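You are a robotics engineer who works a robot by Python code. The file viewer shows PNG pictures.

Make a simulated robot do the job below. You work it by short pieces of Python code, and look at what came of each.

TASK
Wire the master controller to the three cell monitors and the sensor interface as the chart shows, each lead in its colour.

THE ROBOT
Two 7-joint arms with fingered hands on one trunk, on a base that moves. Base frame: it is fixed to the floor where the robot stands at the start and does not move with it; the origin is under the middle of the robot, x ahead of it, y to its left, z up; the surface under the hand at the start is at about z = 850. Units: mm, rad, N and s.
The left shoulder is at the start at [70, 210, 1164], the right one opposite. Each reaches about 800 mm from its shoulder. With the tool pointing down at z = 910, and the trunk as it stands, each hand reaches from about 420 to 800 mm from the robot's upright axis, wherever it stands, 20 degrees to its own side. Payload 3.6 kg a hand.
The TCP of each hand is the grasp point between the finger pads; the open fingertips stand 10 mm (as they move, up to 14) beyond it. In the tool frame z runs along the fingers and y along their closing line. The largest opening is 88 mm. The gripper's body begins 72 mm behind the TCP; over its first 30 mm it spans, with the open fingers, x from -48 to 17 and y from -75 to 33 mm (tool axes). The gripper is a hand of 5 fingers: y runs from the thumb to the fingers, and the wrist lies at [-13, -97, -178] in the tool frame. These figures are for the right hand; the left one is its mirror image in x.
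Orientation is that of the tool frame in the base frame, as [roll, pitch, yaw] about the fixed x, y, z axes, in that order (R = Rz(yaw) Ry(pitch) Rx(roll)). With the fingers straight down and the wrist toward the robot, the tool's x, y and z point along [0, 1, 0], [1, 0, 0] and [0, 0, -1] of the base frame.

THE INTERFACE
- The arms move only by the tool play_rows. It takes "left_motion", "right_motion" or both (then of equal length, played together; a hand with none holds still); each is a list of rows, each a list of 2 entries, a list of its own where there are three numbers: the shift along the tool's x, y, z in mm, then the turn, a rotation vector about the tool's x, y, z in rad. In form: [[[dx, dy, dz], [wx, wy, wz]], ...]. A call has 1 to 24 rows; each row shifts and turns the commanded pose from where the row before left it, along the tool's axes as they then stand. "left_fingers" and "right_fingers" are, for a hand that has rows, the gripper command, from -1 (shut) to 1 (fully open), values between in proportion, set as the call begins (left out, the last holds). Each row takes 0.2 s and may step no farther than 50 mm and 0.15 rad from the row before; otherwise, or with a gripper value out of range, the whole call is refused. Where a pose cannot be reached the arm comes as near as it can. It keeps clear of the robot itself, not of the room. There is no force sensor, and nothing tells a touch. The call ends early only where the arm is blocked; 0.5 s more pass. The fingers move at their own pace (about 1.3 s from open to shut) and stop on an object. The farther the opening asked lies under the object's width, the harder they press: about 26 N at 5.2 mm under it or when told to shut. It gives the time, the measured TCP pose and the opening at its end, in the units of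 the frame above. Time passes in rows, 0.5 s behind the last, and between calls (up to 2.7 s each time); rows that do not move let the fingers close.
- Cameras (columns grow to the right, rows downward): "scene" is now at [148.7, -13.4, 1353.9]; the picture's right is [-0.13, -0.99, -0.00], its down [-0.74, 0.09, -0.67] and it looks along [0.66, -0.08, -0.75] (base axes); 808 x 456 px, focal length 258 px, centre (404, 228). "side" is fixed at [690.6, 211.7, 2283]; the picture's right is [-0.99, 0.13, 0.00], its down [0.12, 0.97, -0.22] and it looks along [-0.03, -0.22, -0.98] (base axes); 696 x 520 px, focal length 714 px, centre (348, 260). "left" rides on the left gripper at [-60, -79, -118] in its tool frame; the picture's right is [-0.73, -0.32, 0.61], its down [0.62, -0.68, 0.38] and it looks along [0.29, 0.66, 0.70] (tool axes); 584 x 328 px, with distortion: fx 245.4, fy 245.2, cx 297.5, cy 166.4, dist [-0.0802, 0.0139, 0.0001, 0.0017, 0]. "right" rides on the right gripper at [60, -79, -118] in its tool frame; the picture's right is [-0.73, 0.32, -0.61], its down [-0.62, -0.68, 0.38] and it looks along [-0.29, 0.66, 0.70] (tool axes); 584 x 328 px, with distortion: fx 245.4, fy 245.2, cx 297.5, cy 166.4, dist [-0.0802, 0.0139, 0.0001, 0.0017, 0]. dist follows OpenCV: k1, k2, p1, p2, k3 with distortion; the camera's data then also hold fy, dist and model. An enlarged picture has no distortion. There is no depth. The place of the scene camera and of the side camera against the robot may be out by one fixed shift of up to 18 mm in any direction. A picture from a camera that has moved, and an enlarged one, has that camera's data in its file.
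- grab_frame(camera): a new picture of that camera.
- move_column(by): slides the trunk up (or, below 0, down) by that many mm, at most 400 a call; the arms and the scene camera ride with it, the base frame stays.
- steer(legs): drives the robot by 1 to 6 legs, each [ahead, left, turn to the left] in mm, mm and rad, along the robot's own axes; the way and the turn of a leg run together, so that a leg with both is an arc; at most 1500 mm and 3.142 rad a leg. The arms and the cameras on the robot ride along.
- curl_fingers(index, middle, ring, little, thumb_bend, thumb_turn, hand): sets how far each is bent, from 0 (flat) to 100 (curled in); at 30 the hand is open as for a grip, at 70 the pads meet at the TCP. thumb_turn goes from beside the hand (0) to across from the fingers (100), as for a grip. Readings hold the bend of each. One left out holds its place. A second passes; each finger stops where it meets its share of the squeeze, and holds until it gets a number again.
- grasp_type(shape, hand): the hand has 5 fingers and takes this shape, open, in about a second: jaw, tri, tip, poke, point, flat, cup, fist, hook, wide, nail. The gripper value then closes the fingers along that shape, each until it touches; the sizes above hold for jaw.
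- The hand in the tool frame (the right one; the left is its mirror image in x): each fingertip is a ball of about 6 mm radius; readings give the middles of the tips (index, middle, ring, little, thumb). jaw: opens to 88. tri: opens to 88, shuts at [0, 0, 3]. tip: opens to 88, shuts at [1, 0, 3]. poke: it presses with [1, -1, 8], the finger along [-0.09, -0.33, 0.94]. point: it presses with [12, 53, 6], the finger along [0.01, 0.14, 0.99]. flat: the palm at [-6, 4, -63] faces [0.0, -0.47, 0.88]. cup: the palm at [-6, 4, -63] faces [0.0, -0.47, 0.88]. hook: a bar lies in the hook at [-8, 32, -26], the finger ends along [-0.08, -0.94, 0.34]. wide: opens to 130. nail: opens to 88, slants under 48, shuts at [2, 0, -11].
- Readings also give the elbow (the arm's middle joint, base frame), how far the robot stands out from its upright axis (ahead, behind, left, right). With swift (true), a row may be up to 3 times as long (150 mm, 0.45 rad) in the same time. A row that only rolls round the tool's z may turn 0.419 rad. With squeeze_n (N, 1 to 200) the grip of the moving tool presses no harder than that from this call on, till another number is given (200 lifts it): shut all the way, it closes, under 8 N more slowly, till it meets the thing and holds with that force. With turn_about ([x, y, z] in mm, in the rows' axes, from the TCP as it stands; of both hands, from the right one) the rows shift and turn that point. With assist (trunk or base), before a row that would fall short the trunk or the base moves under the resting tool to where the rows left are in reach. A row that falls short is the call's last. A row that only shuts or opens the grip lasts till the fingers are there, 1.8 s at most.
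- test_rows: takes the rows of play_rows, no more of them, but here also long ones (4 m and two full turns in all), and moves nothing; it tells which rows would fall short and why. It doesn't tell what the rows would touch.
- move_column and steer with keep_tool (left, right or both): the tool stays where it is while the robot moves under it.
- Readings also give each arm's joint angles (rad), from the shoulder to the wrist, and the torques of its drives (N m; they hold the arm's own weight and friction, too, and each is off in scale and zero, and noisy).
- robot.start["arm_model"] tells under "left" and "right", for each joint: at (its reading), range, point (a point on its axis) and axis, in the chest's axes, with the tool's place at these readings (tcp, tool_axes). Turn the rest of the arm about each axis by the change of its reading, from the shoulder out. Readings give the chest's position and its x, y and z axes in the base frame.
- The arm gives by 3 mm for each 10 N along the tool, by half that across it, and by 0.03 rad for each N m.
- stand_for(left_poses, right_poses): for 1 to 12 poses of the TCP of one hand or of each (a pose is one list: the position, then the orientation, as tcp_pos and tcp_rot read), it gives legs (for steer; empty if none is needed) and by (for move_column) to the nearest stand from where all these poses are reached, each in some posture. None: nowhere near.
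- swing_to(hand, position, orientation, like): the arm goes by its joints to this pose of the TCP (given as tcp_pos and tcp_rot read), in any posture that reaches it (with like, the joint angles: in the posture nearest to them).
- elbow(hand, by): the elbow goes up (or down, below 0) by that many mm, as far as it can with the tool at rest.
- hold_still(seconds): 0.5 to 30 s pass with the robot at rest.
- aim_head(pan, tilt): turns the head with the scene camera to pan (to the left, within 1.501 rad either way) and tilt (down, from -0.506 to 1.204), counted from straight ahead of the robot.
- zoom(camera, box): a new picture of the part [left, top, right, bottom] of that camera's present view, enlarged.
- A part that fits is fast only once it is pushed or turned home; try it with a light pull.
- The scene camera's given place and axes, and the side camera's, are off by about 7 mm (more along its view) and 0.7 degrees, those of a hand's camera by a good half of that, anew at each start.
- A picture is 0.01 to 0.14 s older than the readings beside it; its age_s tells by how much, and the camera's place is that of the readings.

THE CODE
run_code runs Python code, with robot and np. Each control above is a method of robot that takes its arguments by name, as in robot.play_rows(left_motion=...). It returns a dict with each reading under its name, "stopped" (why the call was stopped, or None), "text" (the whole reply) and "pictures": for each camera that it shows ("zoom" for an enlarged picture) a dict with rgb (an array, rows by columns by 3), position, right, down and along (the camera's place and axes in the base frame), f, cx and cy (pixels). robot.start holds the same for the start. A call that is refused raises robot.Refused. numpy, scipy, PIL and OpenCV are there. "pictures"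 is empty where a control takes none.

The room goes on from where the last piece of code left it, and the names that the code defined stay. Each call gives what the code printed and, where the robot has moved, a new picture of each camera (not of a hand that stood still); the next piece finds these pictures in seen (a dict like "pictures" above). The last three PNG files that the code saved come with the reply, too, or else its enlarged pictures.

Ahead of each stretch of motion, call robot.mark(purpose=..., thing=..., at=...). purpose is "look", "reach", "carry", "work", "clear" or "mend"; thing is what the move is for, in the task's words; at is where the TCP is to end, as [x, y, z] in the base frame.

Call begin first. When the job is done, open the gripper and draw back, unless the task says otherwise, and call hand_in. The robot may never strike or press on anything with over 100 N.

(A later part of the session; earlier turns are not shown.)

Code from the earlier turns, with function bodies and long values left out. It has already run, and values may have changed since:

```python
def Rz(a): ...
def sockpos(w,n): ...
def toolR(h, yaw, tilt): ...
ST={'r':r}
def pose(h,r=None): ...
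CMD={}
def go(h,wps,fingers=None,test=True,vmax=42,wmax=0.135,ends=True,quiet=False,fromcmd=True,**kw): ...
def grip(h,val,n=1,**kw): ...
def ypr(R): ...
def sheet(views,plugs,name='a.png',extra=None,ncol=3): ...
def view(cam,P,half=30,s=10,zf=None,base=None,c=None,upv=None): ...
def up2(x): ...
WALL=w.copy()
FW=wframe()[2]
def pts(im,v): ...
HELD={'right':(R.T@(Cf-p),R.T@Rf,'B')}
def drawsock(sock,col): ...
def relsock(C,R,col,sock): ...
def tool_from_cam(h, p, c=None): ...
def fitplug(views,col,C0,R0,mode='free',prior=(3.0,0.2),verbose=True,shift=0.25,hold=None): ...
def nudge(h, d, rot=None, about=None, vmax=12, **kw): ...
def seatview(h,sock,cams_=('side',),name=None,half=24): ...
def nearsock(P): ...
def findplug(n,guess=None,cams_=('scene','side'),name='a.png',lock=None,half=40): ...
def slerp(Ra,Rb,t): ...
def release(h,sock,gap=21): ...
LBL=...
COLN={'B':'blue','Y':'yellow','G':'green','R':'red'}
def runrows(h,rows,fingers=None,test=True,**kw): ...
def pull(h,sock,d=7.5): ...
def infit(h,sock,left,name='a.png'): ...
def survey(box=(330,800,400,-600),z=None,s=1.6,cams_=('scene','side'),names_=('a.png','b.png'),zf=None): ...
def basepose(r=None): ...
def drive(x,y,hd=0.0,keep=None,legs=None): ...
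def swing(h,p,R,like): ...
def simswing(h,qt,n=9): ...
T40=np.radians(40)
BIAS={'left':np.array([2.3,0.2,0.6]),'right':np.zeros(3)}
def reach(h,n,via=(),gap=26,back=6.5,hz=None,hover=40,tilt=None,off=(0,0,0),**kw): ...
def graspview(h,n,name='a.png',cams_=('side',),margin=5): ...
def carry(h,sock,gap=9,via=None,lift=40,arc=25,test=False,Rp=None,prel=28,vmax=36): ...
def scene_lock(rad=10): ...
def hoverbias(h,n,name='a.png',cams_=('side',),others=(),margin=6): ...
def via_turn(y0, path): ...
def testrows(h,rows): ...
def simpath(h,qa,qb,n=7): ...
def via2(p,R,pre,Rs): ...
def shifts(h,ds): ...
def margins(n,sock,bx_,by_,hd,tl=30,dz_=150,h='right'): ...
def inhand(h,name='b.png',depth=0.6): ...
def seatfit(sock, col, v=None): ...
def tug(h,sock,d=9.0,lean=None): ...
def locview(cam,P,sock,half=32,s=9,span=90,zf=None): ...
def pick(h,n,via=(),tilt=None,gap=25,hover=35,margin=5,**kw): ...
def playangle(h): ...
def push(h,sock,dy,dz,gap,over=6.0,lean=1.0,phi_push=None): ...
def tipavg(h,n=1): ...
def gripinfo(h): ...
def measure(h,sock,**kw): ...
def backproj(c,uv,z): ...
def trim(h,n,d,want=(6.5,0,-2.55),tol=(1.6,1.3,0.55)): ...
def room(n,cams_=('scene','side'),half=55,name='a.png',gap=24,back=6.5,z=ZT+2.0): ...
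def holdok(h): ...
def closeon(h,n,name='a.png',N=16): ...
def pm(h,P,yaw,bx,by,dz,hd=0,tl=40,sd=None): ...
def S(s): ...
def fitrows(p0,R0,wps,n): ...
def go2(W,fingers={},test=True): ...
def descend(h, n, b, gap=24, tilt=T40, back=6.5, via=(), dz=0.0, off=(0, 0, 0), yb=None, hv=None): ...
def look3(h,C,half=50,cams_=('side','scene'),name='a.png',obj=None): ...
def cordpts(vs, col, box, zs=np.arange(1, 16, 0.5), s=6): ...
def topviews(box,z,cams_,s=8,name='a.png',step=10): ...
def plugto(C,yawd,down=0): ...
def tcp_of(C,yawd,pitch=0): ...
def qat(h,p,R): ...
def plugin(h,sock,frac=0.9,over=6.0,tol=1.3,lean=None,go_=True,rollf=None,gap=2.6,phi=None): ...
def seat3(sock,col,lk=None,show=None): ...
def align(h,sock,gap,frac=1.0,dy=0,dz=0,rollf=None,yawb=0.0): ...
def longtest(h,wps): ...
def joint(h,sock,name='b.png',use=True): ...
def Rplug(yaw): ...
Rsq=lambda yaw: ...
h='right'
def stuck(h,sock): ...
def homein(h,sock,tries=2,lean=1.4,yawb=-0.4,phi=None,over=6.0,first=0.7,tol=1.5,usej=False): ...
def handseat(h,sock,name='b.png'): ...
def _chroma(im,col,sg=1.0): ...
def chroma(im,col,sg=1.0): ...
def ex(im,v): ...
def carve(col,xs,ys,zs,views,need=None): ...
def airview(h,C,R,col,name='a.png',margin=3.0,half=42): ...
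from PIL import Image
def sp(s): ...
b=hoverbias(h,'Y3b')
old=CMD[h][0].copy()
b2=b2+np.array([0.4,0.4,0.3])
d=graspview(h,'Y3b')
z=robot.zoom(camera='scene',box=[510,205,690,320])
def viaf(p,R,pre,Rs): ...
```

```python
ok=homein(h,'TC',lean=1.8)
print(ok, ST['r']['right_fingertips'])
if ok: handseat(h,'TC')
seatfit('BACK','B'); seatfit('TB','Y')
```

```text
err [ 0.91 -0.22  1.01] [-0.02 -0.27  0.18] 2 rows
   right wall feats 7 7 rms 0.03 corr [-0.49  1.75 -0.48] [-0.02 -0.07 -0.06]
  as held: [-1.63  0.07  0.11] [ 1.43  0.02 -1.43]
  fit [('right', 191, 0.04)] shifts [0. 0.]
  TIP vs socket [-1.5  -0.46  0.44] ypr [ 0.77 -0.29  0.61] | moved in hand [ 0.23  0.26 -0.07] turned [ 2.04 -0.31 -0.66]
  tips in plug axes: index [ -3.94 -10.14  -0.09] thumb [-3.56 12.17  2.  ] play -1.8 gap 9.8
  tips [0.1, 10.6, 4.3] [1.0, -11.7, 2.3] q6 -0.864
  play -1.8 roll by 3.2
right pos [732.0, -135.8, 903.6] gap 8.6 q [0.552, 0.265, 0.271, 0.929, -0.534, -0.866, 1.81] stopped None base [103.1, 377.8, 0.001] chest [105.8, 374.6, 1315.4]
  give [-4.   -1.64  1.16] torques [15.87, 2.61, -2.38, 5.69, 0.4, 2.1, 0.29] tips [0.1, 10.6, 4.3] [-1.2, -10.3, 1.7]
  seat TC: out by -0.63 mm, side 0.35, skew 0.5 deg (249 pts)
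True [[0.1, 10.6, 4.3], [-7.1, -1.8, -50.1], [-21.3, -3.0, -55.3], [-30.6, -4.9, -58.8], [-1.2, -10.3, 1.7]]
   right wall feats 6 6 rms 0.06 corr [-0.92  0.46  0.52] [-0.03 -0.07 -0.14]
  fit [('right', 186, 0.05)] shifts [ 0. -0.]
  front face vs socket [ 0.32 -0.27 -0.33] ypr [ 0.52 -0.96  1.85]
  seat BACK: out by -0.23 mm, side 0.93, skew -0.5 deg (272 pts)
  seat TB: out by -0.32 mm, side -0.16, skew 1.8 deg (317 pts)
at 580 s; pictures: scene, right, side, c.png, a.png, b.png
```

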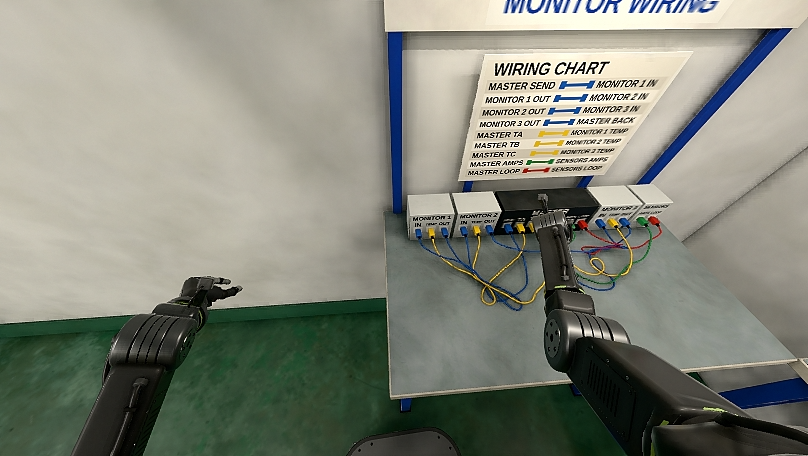

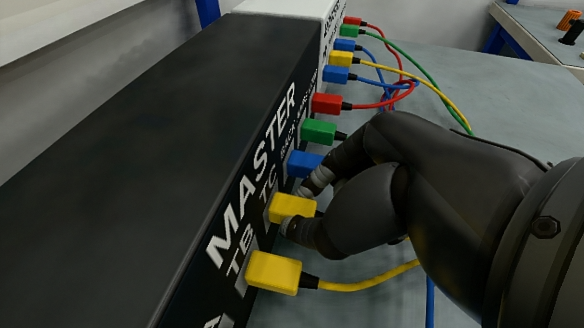

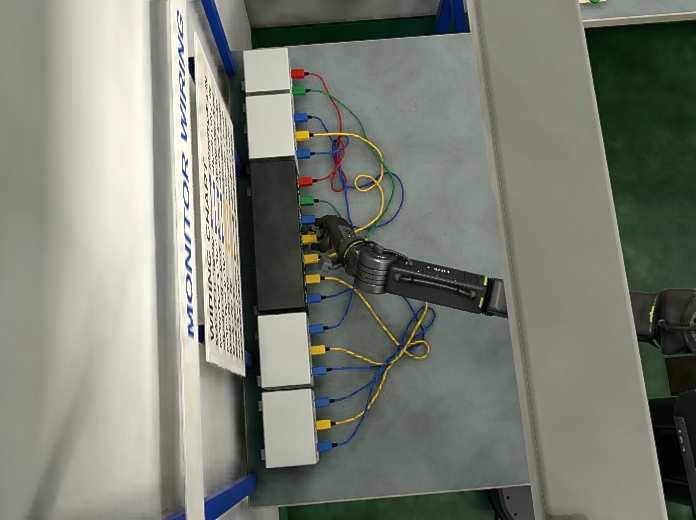

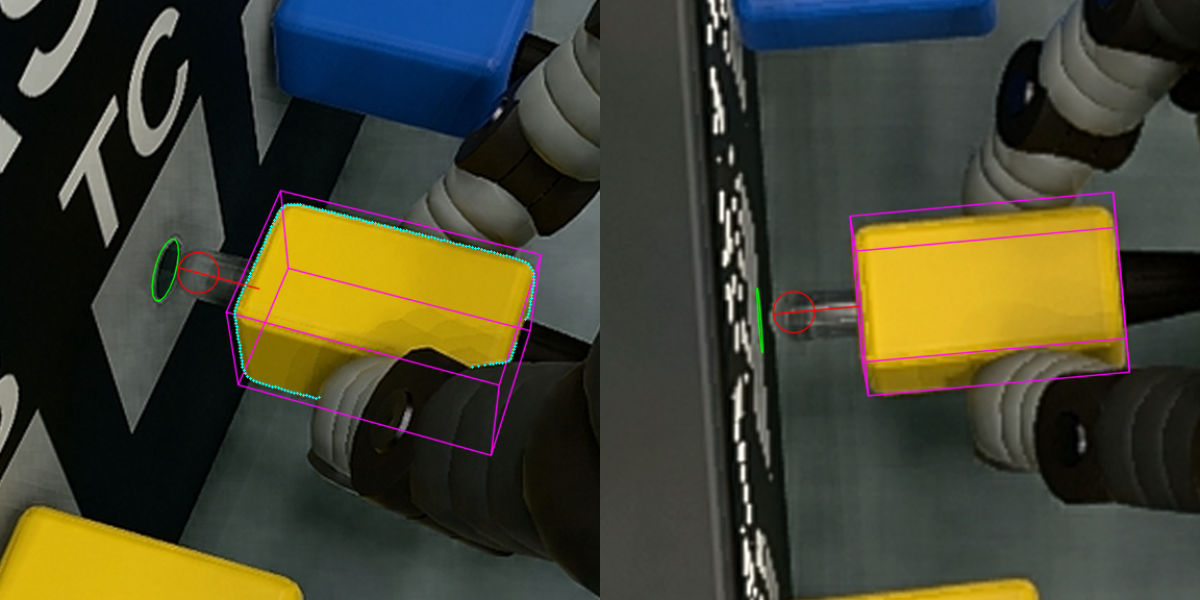

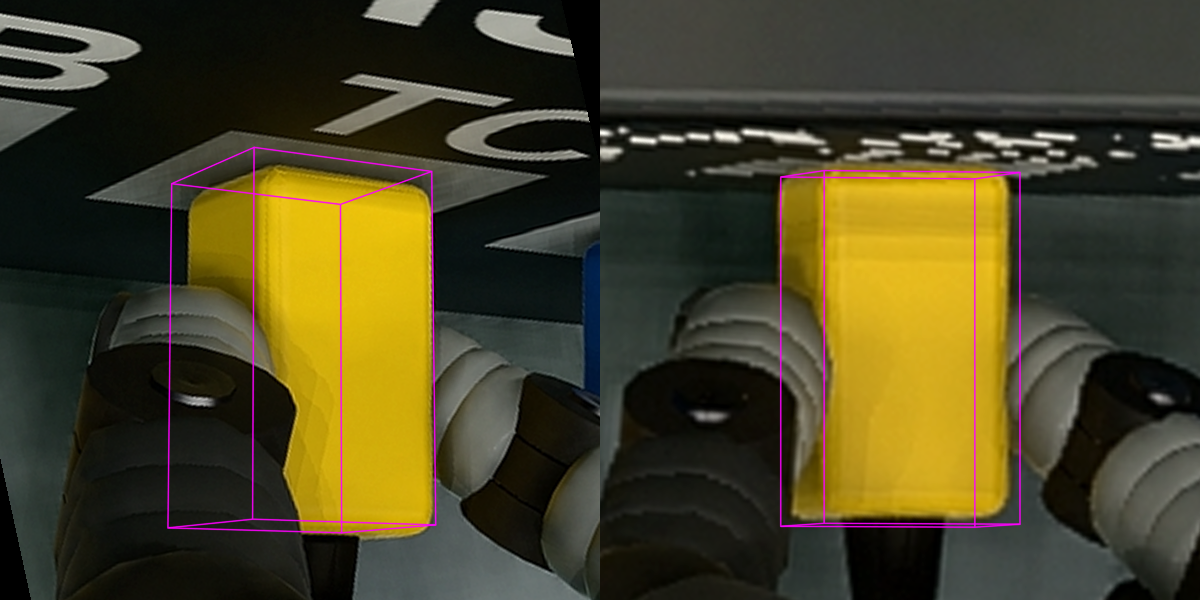

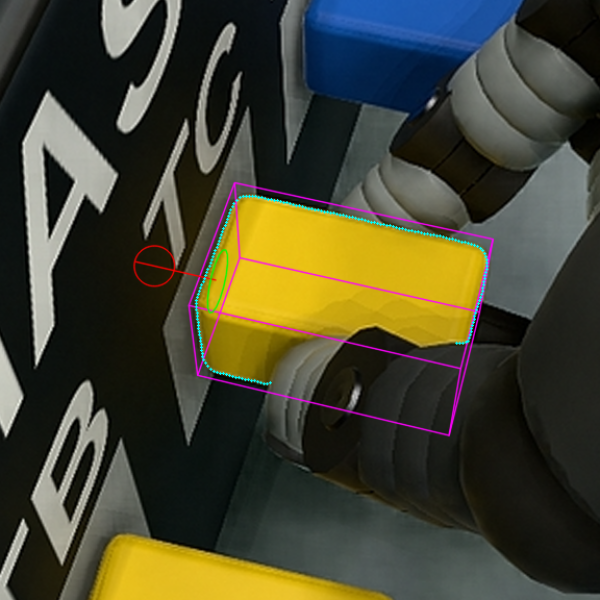

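```python
x=tug(h,'TC',d=9.5,lean=2.0)
handseat(h,'TC')
seatfit('BACK','B'); seatfit('TB','Y'); seatfit('TA','Y')
```

```text
right pos [727.8, -133.5, 902.0] gap 8.8 q [0.517, 0.264, 0.279, 0.981, -0.513, -0.871, 1.792] stopped None base [103.4, 377.8, 0.001] chest [108.2, 375.0, 1314.5]
  give [ 1.2   2.47 -0.44] torques [9.82, 5.34, 0.49, 3.43, -0.4, -0.34, 0.11] tips [0.8, 11.2, 4.3] [2.7, -11.3, 1.8]
  seat TC: out by -0.28 mm, side 1.01, skew -2.1 deg (258 pts)
   right wall feats 6 6 rms 0.03 corr [-0.97  1.15 -0.46] [-0.02 -0.06 -0.1 ]
  fit [('right', 181, 0.04)] shifts [ 0. -0.]
  front face vs socket [-0.05 -0.19 -0.58] ypr [-2.48 -0.37  5.69]
  seat BACK: out by -0.25 mm, side 0.94, skew -0.7 deg (295 pts)
  seat TB: out by -0.32 mm, side -0.16, skew 1.8 deg (317 pts)
  seat TA: out by 0.31 mm, side 0.09, skew -0.5 deg (306 pts)
at 581 s; pictures: scene, right, side, c.png, b.png
```

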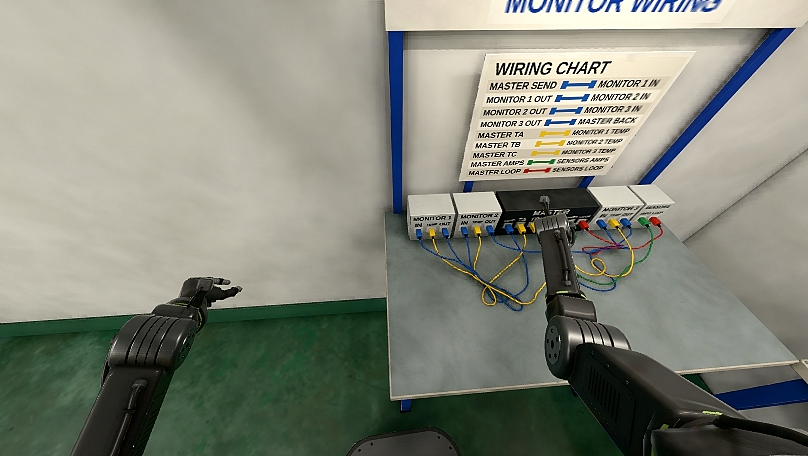

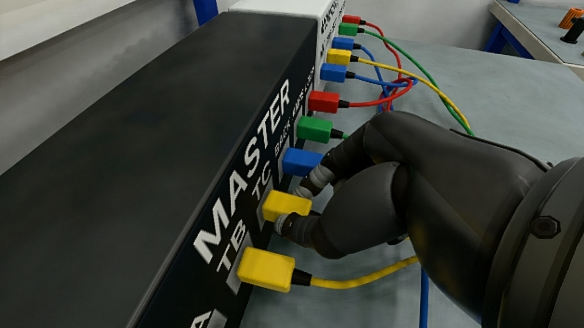

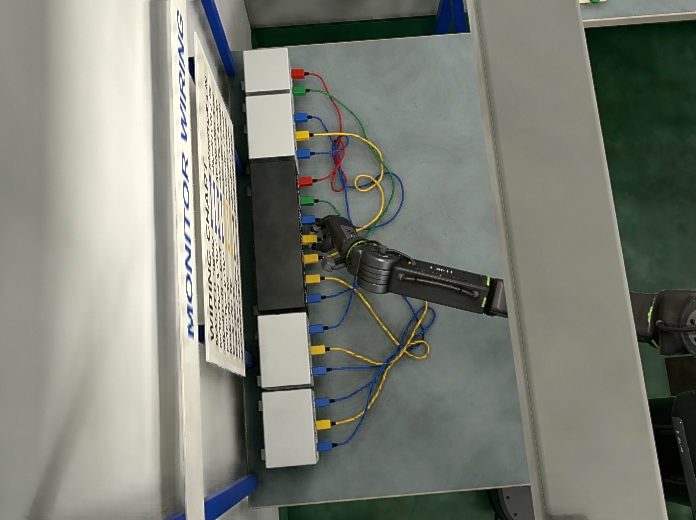

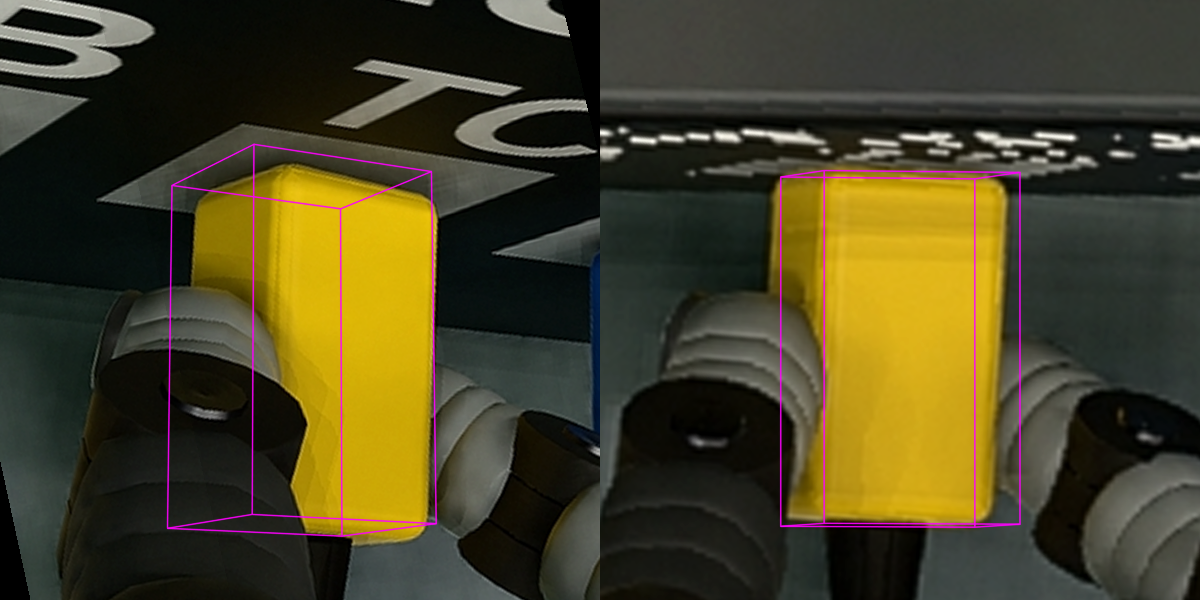

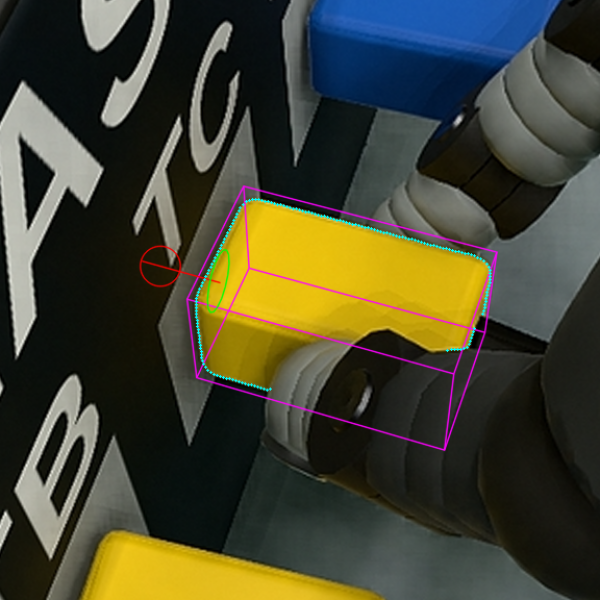

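```python
def straddle(h,sock,col,frm,bb,out=0.5,lift=25):
    release(h,frm,gap=21)
    p,R=CMD[h]; W=Rz(WALL[3]); Cb=sockpos(WALL,sock)-FW*(14+out)
    Rg=toolR(h,WALL[3]+np.radians(1.5),T40); Pg=Cb-FW*6.5+[0,0,1.4]
    robot.mark(purpose='mend',thing='%s plug in %s'%(COLN[col],LBL[sock]),at=Pg.tolist())
    Pg=Pg-bb
    wps=[(p-FW*5+[0,0,lift-3],R),((p+Pg)/2-FW*10+[0,0,lift+9],slerp(R,Rg,0.5)),(Pg-FW*5+[0,0,lift-3],Rg),(Pg,Rg)]
    r=go(h,wps,vmax=20)
    return seatlook(h,sock,col,out)
def seatlook(h,sock,col,out=0.5):
    W=Rz(WALL[3]); Cb=sockpos(WALL,sock)-FW*(14+out)
    v=locview(h,Cb+FW*3,sock); v['margin']=3
    los=(Cb-v['position'])/np.linalg.norm(Cb-v['position'])
    C,Rr=fitplug([v],col,Cb,W,prior=(2.0,0.1),shift=0.02,hold=(los,0.4),verbose=False); v['margin']=1.5
    C,Rr=fitplug([v],col,C,Rr,prior=(1.5,0.1),shift=0.02,hold=(los,0.4))
    pw,Rw=tool_from_cam(h,v['base'],v['c'])
    print('front face',W.T@(C+Rr[:,0]*14.025-sockpos(WALL,sock)),'ypr',ypr(W.T@Rr),'plug-TCP',W.T@(C-pw),'bias',pw-CMD[h][0])
    sheet([v,view('side',Cb,30,10)],[(C,Rr,col)],'a.png',extra=pts)
    return C,Rr,pw,Rw
C,Rr,pw,Rw=straddle(h,'TA','Y','TC',np.array([1.0,0.8,1.5]))
for s_,c_ in [('TC','Y'),('TB','Y'),('TA','Y'),('SEND','B'),('BACK','B')]: seatfit(s_,c_)
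```

```text
released gap 22.3 [728.3, -136.9, 902.4]
right pos [734.0, -54.4, 900.2] gap 20.4 q [0.412, 0.22, 0.087, 1.159, -0.529, -0.951, 1.894] stopped None base [103.2, 377.8, 0.001] chest [107.1, 373.3, 1315.0]
  err [ 1.4   2.04 -0.43] [0.16 0.06 0.1 ] 8 rows
   right wall feats 5 5 rms 0.03 corr [-1.02  1.31  0.31] [-0.02 -0.08 -0.08]
  fit [('right', 205, 0.03)] shifts [ 0. -0.]
front face [-0.5  -0.38 -0.66] ypr [ 0.28 -3.49 -7.67] plug-TCP [ 6.24 -1.2  -1.93] bias [1.3  1.53 0.51]
  seat TC: out by -0.20 mm, side 1.07, skew -0.8 deg (324 pts)
  seat TB: out by -0.32 mm, side -0.19, skew 1.6 deg (271 pts)
  seat TA: out by 0.30 mm, side 0.10, skew -0.2 deg (301 pts)
  seat SEND: out by -0.22 mm, side -0.39, skew 1.9 deg (303 pts)
  seat BACK: out by -0.25 mm, side 0.95, skew -0.6 deg (320 pts)
at 584 s; pictures: scene, right, side, a.png
```

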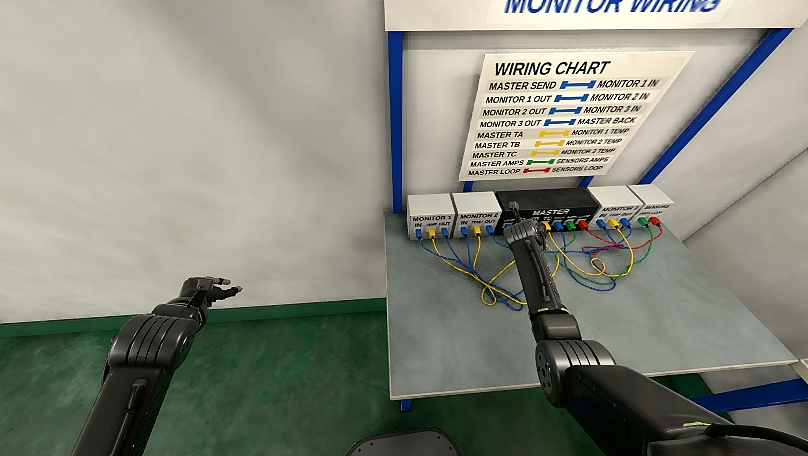

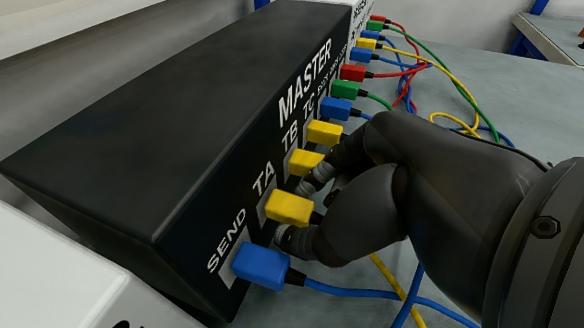

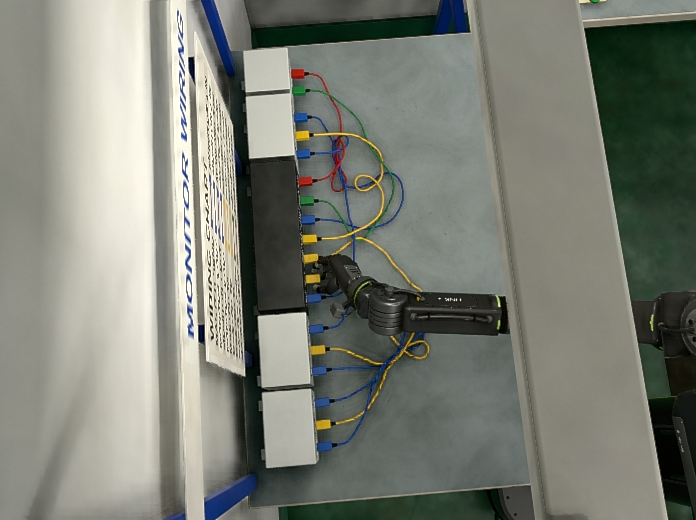

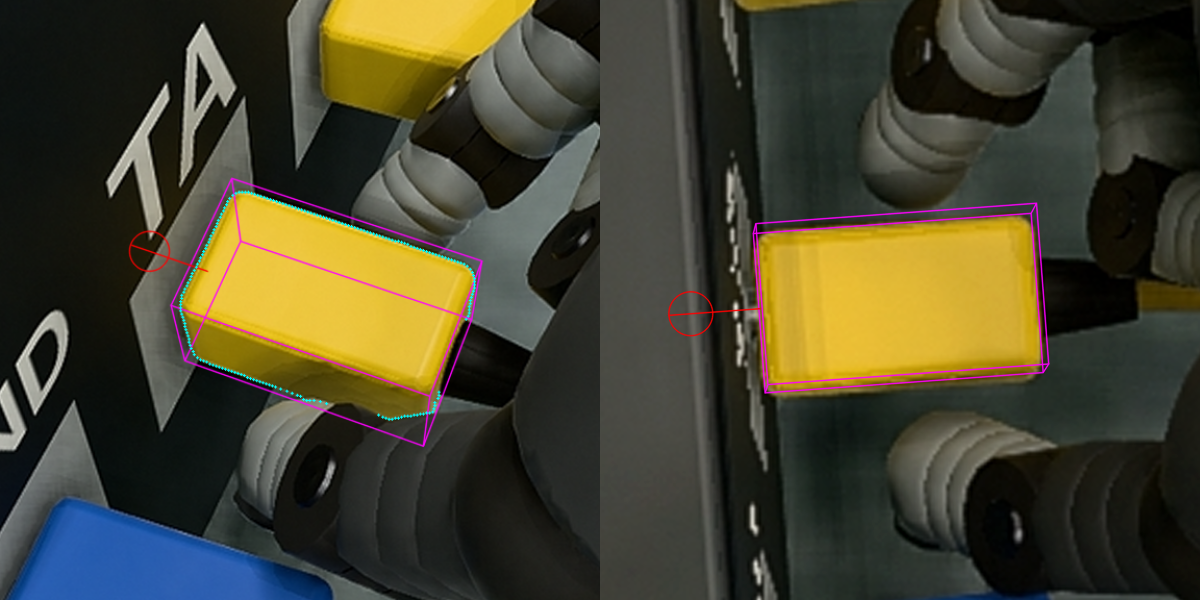

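```python
r=grip(h,-1,n=2,squeeze_n=20)
HELD[h]=(Rw.T@(C-pw),Rw.T@Rr,'Y'); gripinfo(h)
robot.mark(purpose='work',thing='yellow plug in MASTER TA',at=(pose(h)[0]+FW*0.7).tolist())
shifts(h,[[0.6,0.0,1.0],[2.6,0.5,0.2],[2.4,0.5,0],[1.5,0.2,0]])
seatfit('TA','Y'); handseat(h,'TA')
```

```text
gap 11.1 tips [-0.5, 11.2, 3.2] [2.1, -11.7, 2.2] pos [734.0, -54.6, 899.9] None
  tips in plug axes: index [-4.36 -9.75 -1.94] thumb [-3.37 12.63  3.55] play -3.7 gap 11.1
right pos [735.3, -56.1, 901.7] gap 11.0 q [0.436, 0.218, 0.086, 1.126, -0.534, -0.949, 1.894] stopped None base [103.1, 377.8, 0.001] chest [103.6, 374.6, 1314.0]
  give [-4.42 -0.74 -0.13] torques [16.31, 2.64, -1.24, 6.46, 0.0, 2.27, 0.28] tips [-0.5, 11.2, 3.2] [-2.2, -11.6, 1.6]
  seat TA: out by -0.46 mm, side 0.28, skew 0.4 deg (260 pts)
   right wall feats 5 5 rms 0.05 corr [-1.25 -0.65 -0.35] [ 0.02 -0.08 -0.14]
  fit [('right', 186, 0.04)] shifts [-0. -0.]
  front face vs socket [ 0.18 -0.36 -0.22] ypr [ 1.31 -0.24 -5.67]
at 587 s; pictures: scene, right, side, b.png
```

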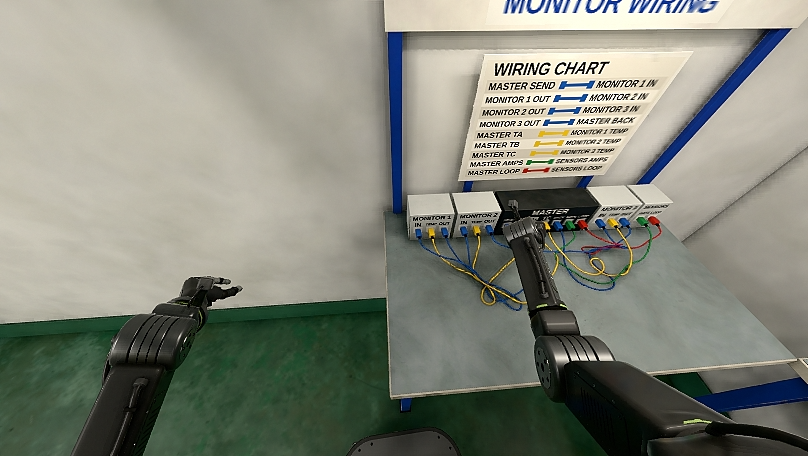

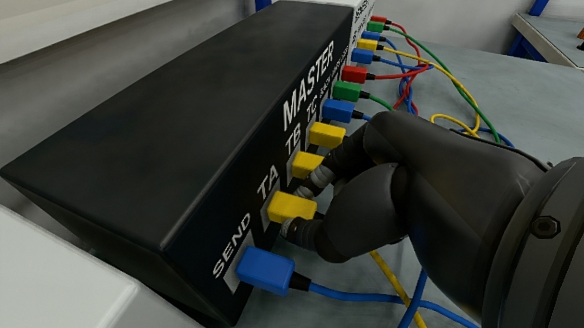

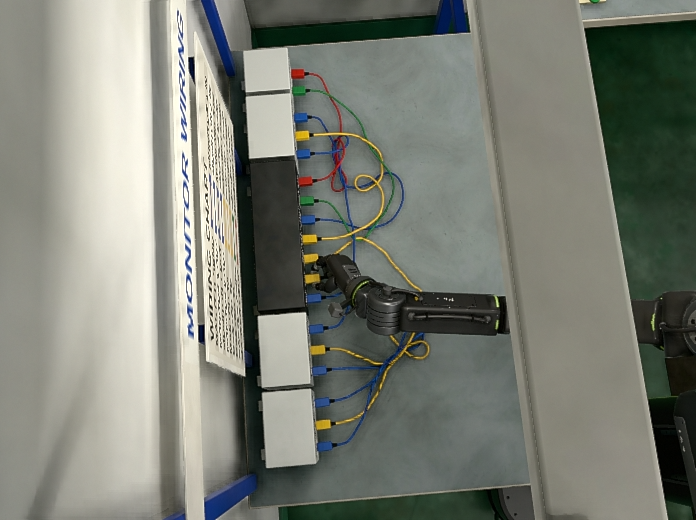

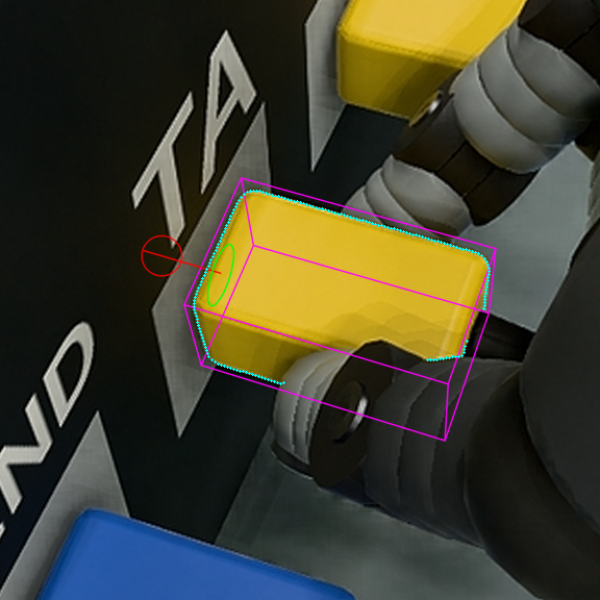

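```python
x=tug(h,'TA',d=9.5,lean=2.4)
handseat(h,'TA')
```

```text
right pos [733.3, -56.5, 902.5] gap 10.3 q [0.405, 0.222, 0.094, 1.173, -0.52, -0.953, 1.88] stopped None base [103.4, 377.8, 0.002] chest [109.3, 375.2, 1314.1]
  give [3.1  1.17 0.67] torques [8.81, 4.78, 1.2, 3.97, -0.43, -0.52, 0.01] tips [-0.5, 11.2, 3.2] [1.1, -12.3, 2.0]
  seat TA: out by -0.58 mm, side 0.35, skew -0.2 deg (256 pts)
   right wall feats 5 5 rms 0.04 corr [-0.73  1.27 -0.33] [-0.04 -0.07 -0.08]
  fit [('right', 182, 0.03)] shifts [ 0. -0.]
  front face vs socket [ 0.18 -0.41 -0.28] ypr [ 0.12  0.57 -4.08]
at 588 s; pictures: scene, side, c.png, b.png
```

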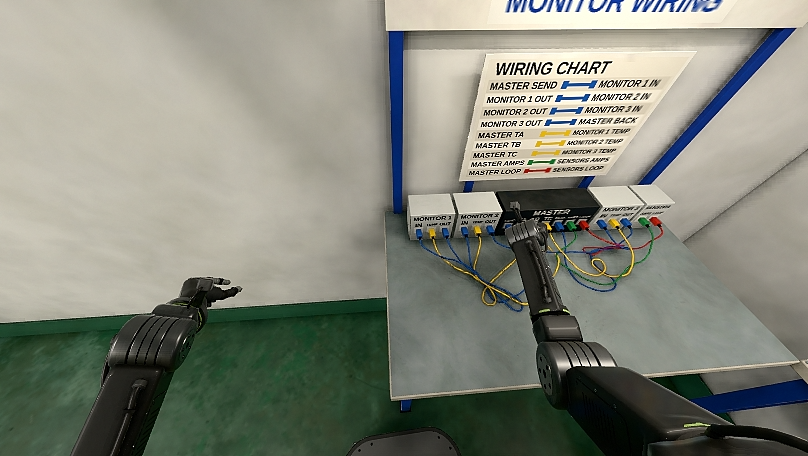

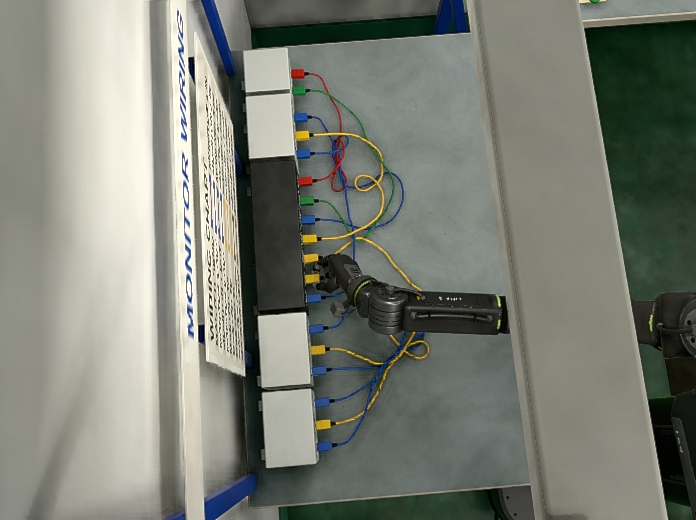

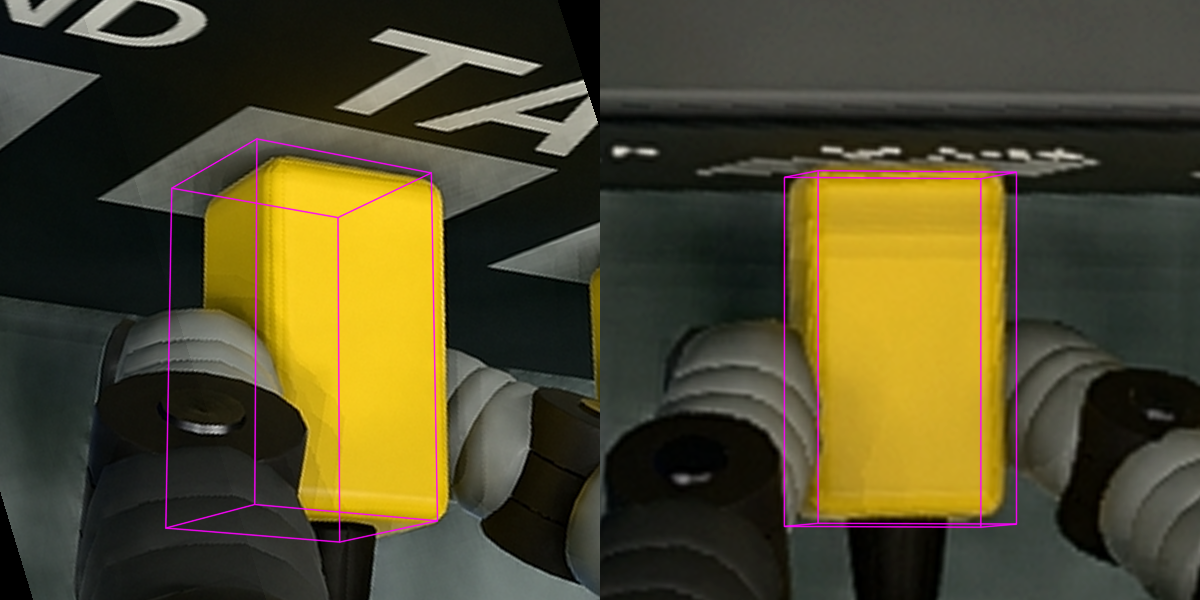

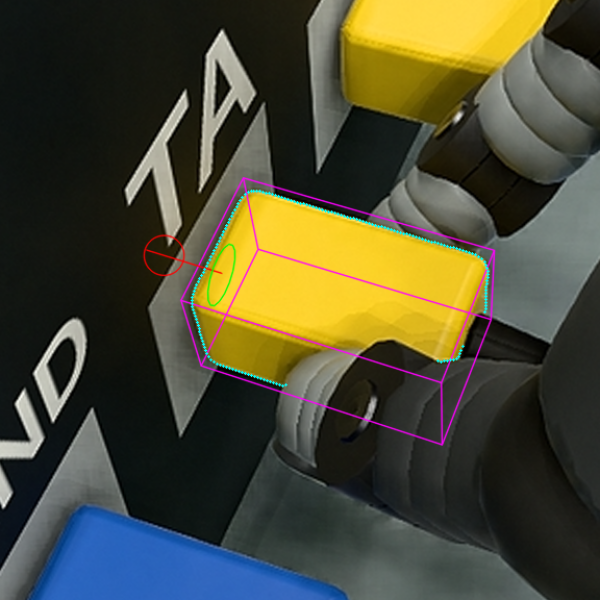

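```python
C,Rr,pw,Rw=straddle(h,'M2IN','B','TA',np.array([1.3,1.3,0.8]),out=0.3,lift=29)
for s_,c_ in [('TB','Y'),('TA','Y'),('SEND','B'),('M2OUT','B'),('M2T','Y'),('M2IN','B'),('M1OUT','B')]: seatfit(s_,c_)
```

```text
released gap 23.1 [732.3, -58.2, 901.5]
right pos [740.3, 124.0, 901.3] gap 24.3 q [0.428, 0.01, -0.213, 1.199, -0.738, -1.22, 2.168] stopped None base [103.2, 377.8, 0.001] chest [107.6, 375.0, 1313.5]
  err [-0.41  1.14 -0.03] [0.07 0.24 0.09] 14 rows
   right wall feats 7 7 rms 0.04 corr [-1.21  0.02  1.68] [ 0.02 -0.05 -0.05]
  fit [('right', 214, 0.04)] shifts [ 0. -0.]
front face [-0.4  -0.53 -0.7 ] ypr [ 2.37 -0.8  -1.16] plug-TCP [ 7.73 -1.55 -1.96] bias [-0.01  1.79  0.47]
  seat TB: out by -0.31 mm, side -0.21, skew 1.8 deg (316 pts)
  seat TA: out by -0.47 mm, side -0.04, skew 0.9 deg (306 pts)
  seat SEND: out by -0.21 mm, side -0.35, skew 1.7 deg (313 pts)
  seat M2OUT: out by -0.28 mm, side -0.52, skew 1.3 deg (295 pts)
  seat M2T: out by -0.30 mm, side -0.08, skew 0.1 deg (247 pts)
  seat M2IN: out by 0.09 mm, side -0.81, skew 2.1 deg (299 pts)
  seat M1OUT: out by 0.94 mm, side -1.42, skew 3.6 deg (303 pts)
at 592 s; pictures: scene, right, side, a.png
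```

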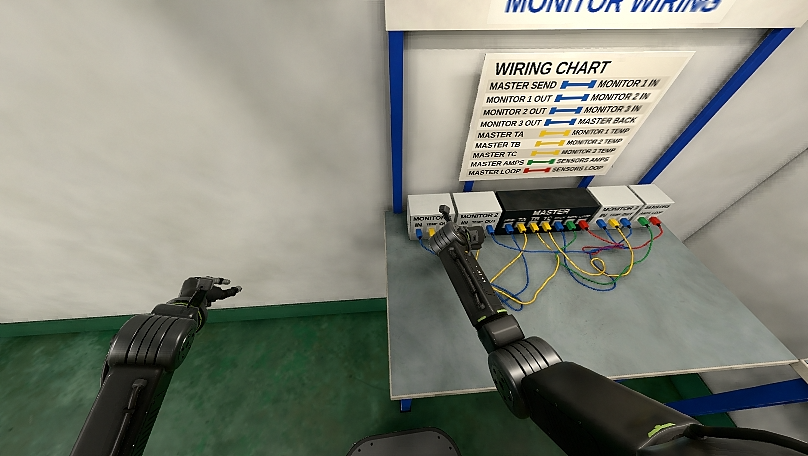

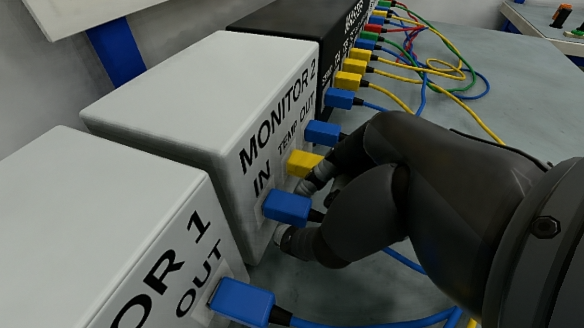

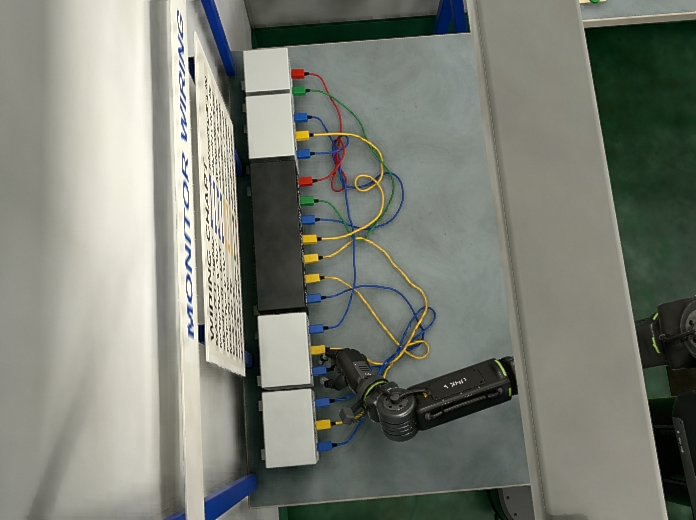

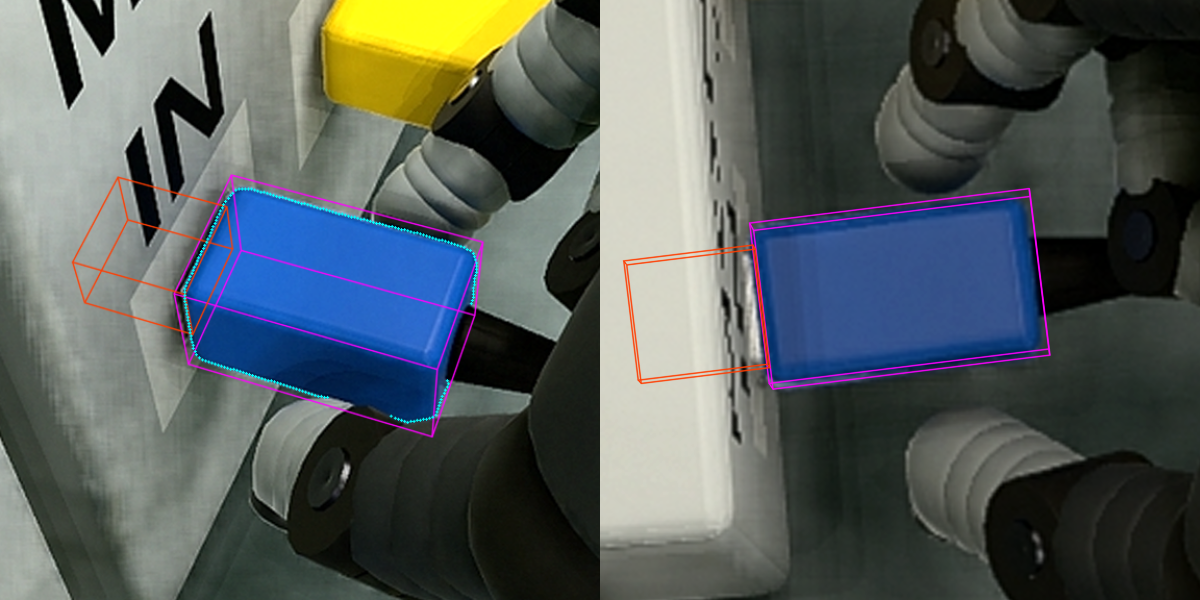

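```python
r=grip(h,-1,n=2,squeeze_n=20)
HELD[h]=(Rw.T@(C-pw),Rw.T@Rr,'B'); gripinfo(h)
robot.mark(purpose='work',thing='blue plug in MONITOR 2 IN',at=(pose(h)[0]+FW*0.6).tolist())
shifts(h,[[0.6,0.5,0.8],[2.6,0.7,0.1],[2.3,0.6,0],[1.4,0.3,0]])
seatfit('M2IN','B'); handseat(h,'M2IN')
```

```text
gap 9.8 tips [0.6, 11.0, 2.9] [-0.2, -10.9, 1.9] pos [739.6, 122.9, 900.5] None
  tips in plug axes: index [-5.48 -9.16 -0.03] thumb [-6.44 12.74  0.75] play -1.4 gap 9.8
right pos [744.7, 124.6, 901.9] gap 10.2 q [0.454, 0.003, -0.211, 1.159, -0.742, -1.216, 2.175] stopped None base [103.1, 377.8, 0.001] chest [105.5, 374.6, 1313.9]
  give [-3.   -0.18 -0.33] torques [16.94, -1.32, -1.91, 6.36, -0.48, 2.27, 0.3] tips [0.3, 12.2, 2.3] [-1.9, -10.2, 1.5]
  seat M2IN: out by -0.47 mm, side -0.80, skew 2.4 deg (223 pts)
   right wall feats 7 7 rms 0.04 corr [-0.72  0.56 -0.74] [ 0.02 -0.11 -0.18]
  fit [('right', 189, 0.06)] shifts [0. 0.]
  front face vs socket [-0.04 -0.45 -0.4 ] ypr [ 2.32  1.03 -2.38]
at 595 s; pictures: scene, right, side, b.png
```

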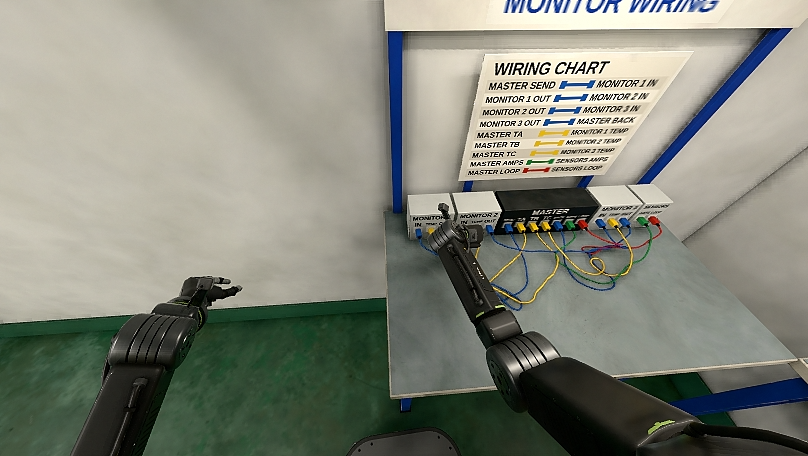

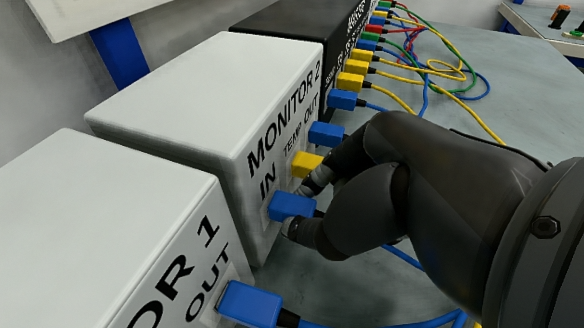

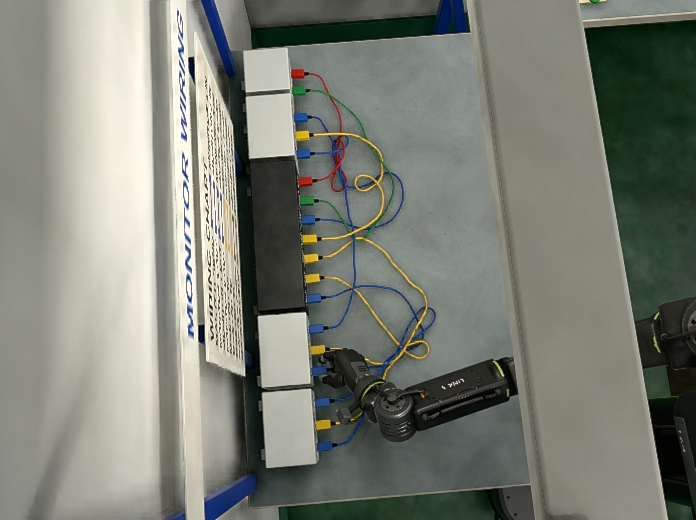

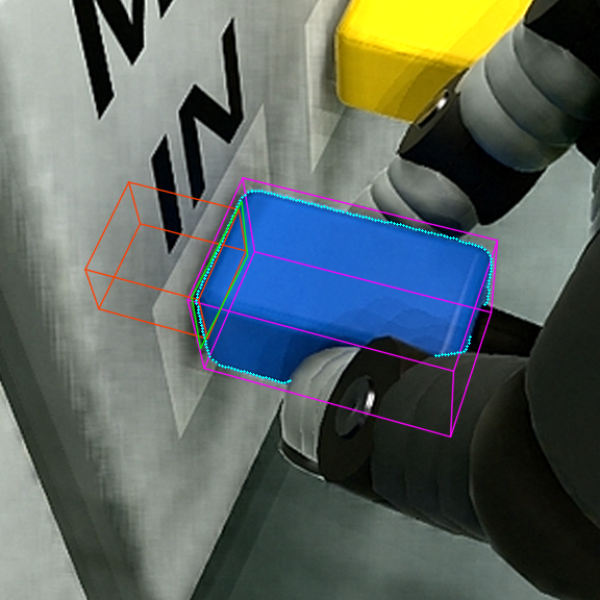

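```python
robot.mark(purpose='work',thing='blue plug in MONITOR 2 IN',at=pose(h)[0].tolist())
shifts(h,[[0.3,1.2,0],[0,0,0],[-3.5,-0.9,0],[-3.4,-0.9,0],[-2.3,-0.5,0]])
seatfit('M2IN','B'); handseat(h,'M2IN')
```

```text
right pos [740.6, 123.5, 902.0] gap 10.2 q [0.424, 0.007, -0.209, 1.208, -0.74, -1.223, 2.161] stopped None base [103.4, 377.8, 0.001] chest [110.3, 373.5, 1313.9]
  give [ 1.86 -0.37 -0.23] torques [10.76, 0.72, -0.48, 5.11, -0.5, -0.05, 0.1] tips [1.0, 12.0, 3.2] [1.7, -10.6, 2.3]
  seat M2IN: out by -0.63 mm, side 0.11, skew 0.2 deg (201 pts)
   right wall feats 7 7 rms 0.04 corr [-1.23 -0.26  0.41] [ 0.03 -0.07 -0.13]
  fit [('right', 180, 0.04)] shifts [0. 0.]
  front face vs socket [ 0.18 -0.21 -0.43] ypr [ 0.02  2.73 -0.  ]
at 597 s; pictures: scene, side, b.png
```

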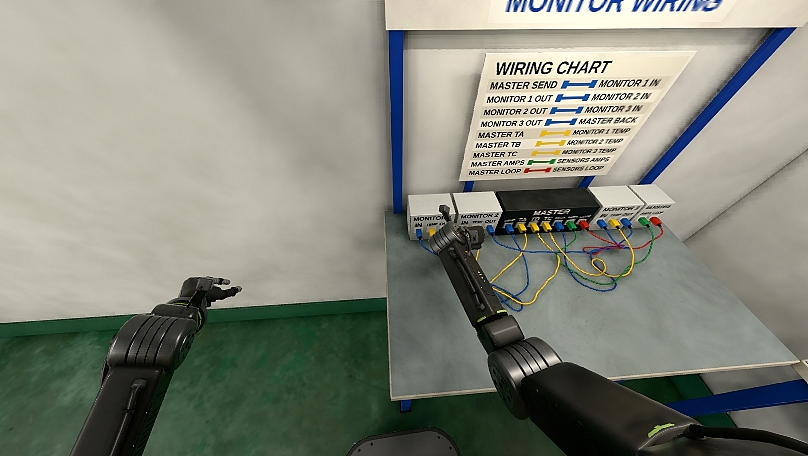

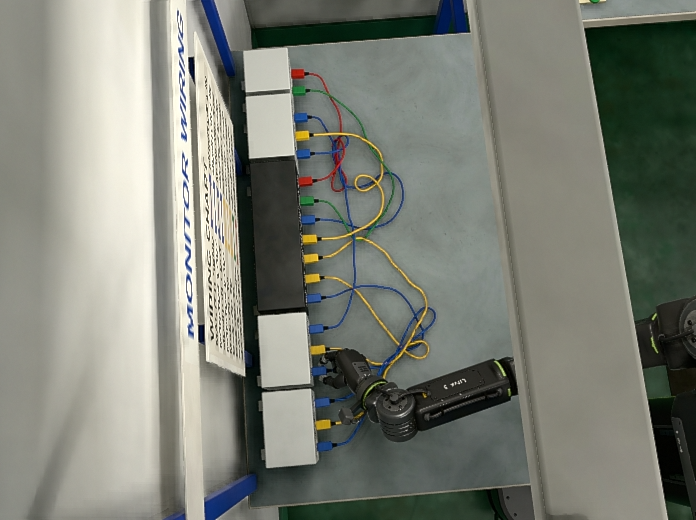

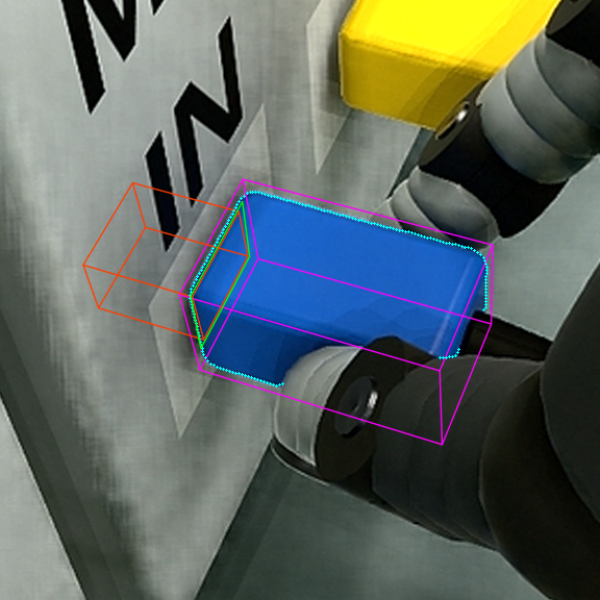

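```python
C,Rr,pw,Rw=straddle(h,'M1OUT','B','M2IN',np.array([0.3,1.6,0.9]),out=1.2,lift=25)
for s_,c_ in [('M2T','Y'),('M2IN','B'),('M1OUT','B'),('M1T','Y'),('M1IN','B')]: seatfit(s_,c_)
```

```text
released gap 24.4 [740.3, 124.6, 902.3]
right pos [743.4, 184.5, 901.0] gap 24.4 q [0.494, -0.028, -0.38, 1.107, -0.728, -1.314, 2.304] stopped None base [103.2, 377.8, 0.001] chest [107.4, 374.8, 1314.1]
  err [-0.15  1.96 -0.23] [0.12 0.06 0.06] 7 rows
   right wall feats 7 6 rms 0.04 corr [-0.92  0.63 -0.91] [-0.02 -0.02  0.01]
  fit [('right', 212, 0.06)] shifts [ 0. -0.]
front face [-1.2  -1.05 -1.01] ypr [ 4.17 -1.07  0.  ] plug-TCP [ 5.78 -1.61 -2.61] bias [1.01 1.1  0.84]
  seat M2T: out by -0.30 mm, side -0.17, skew 0.4 deg (305 pts)
  seat M2IN: out by -0.57 mm, side 0.12, skew -0.0 deg (272 pts)
  seat M1OUT: out by 0.92 mm, side -1.41, skew 3.4 deg (298 pts)
  seat M1T: out by -0.37 mm, side -0.37, skew 1.2 deg (290 pts)
  seat M1IN: out by -0.55 mm, side -0.90, skew 2.1 deg (302 pts)
at 600 s; pictures: scene, right, side, a.png
```

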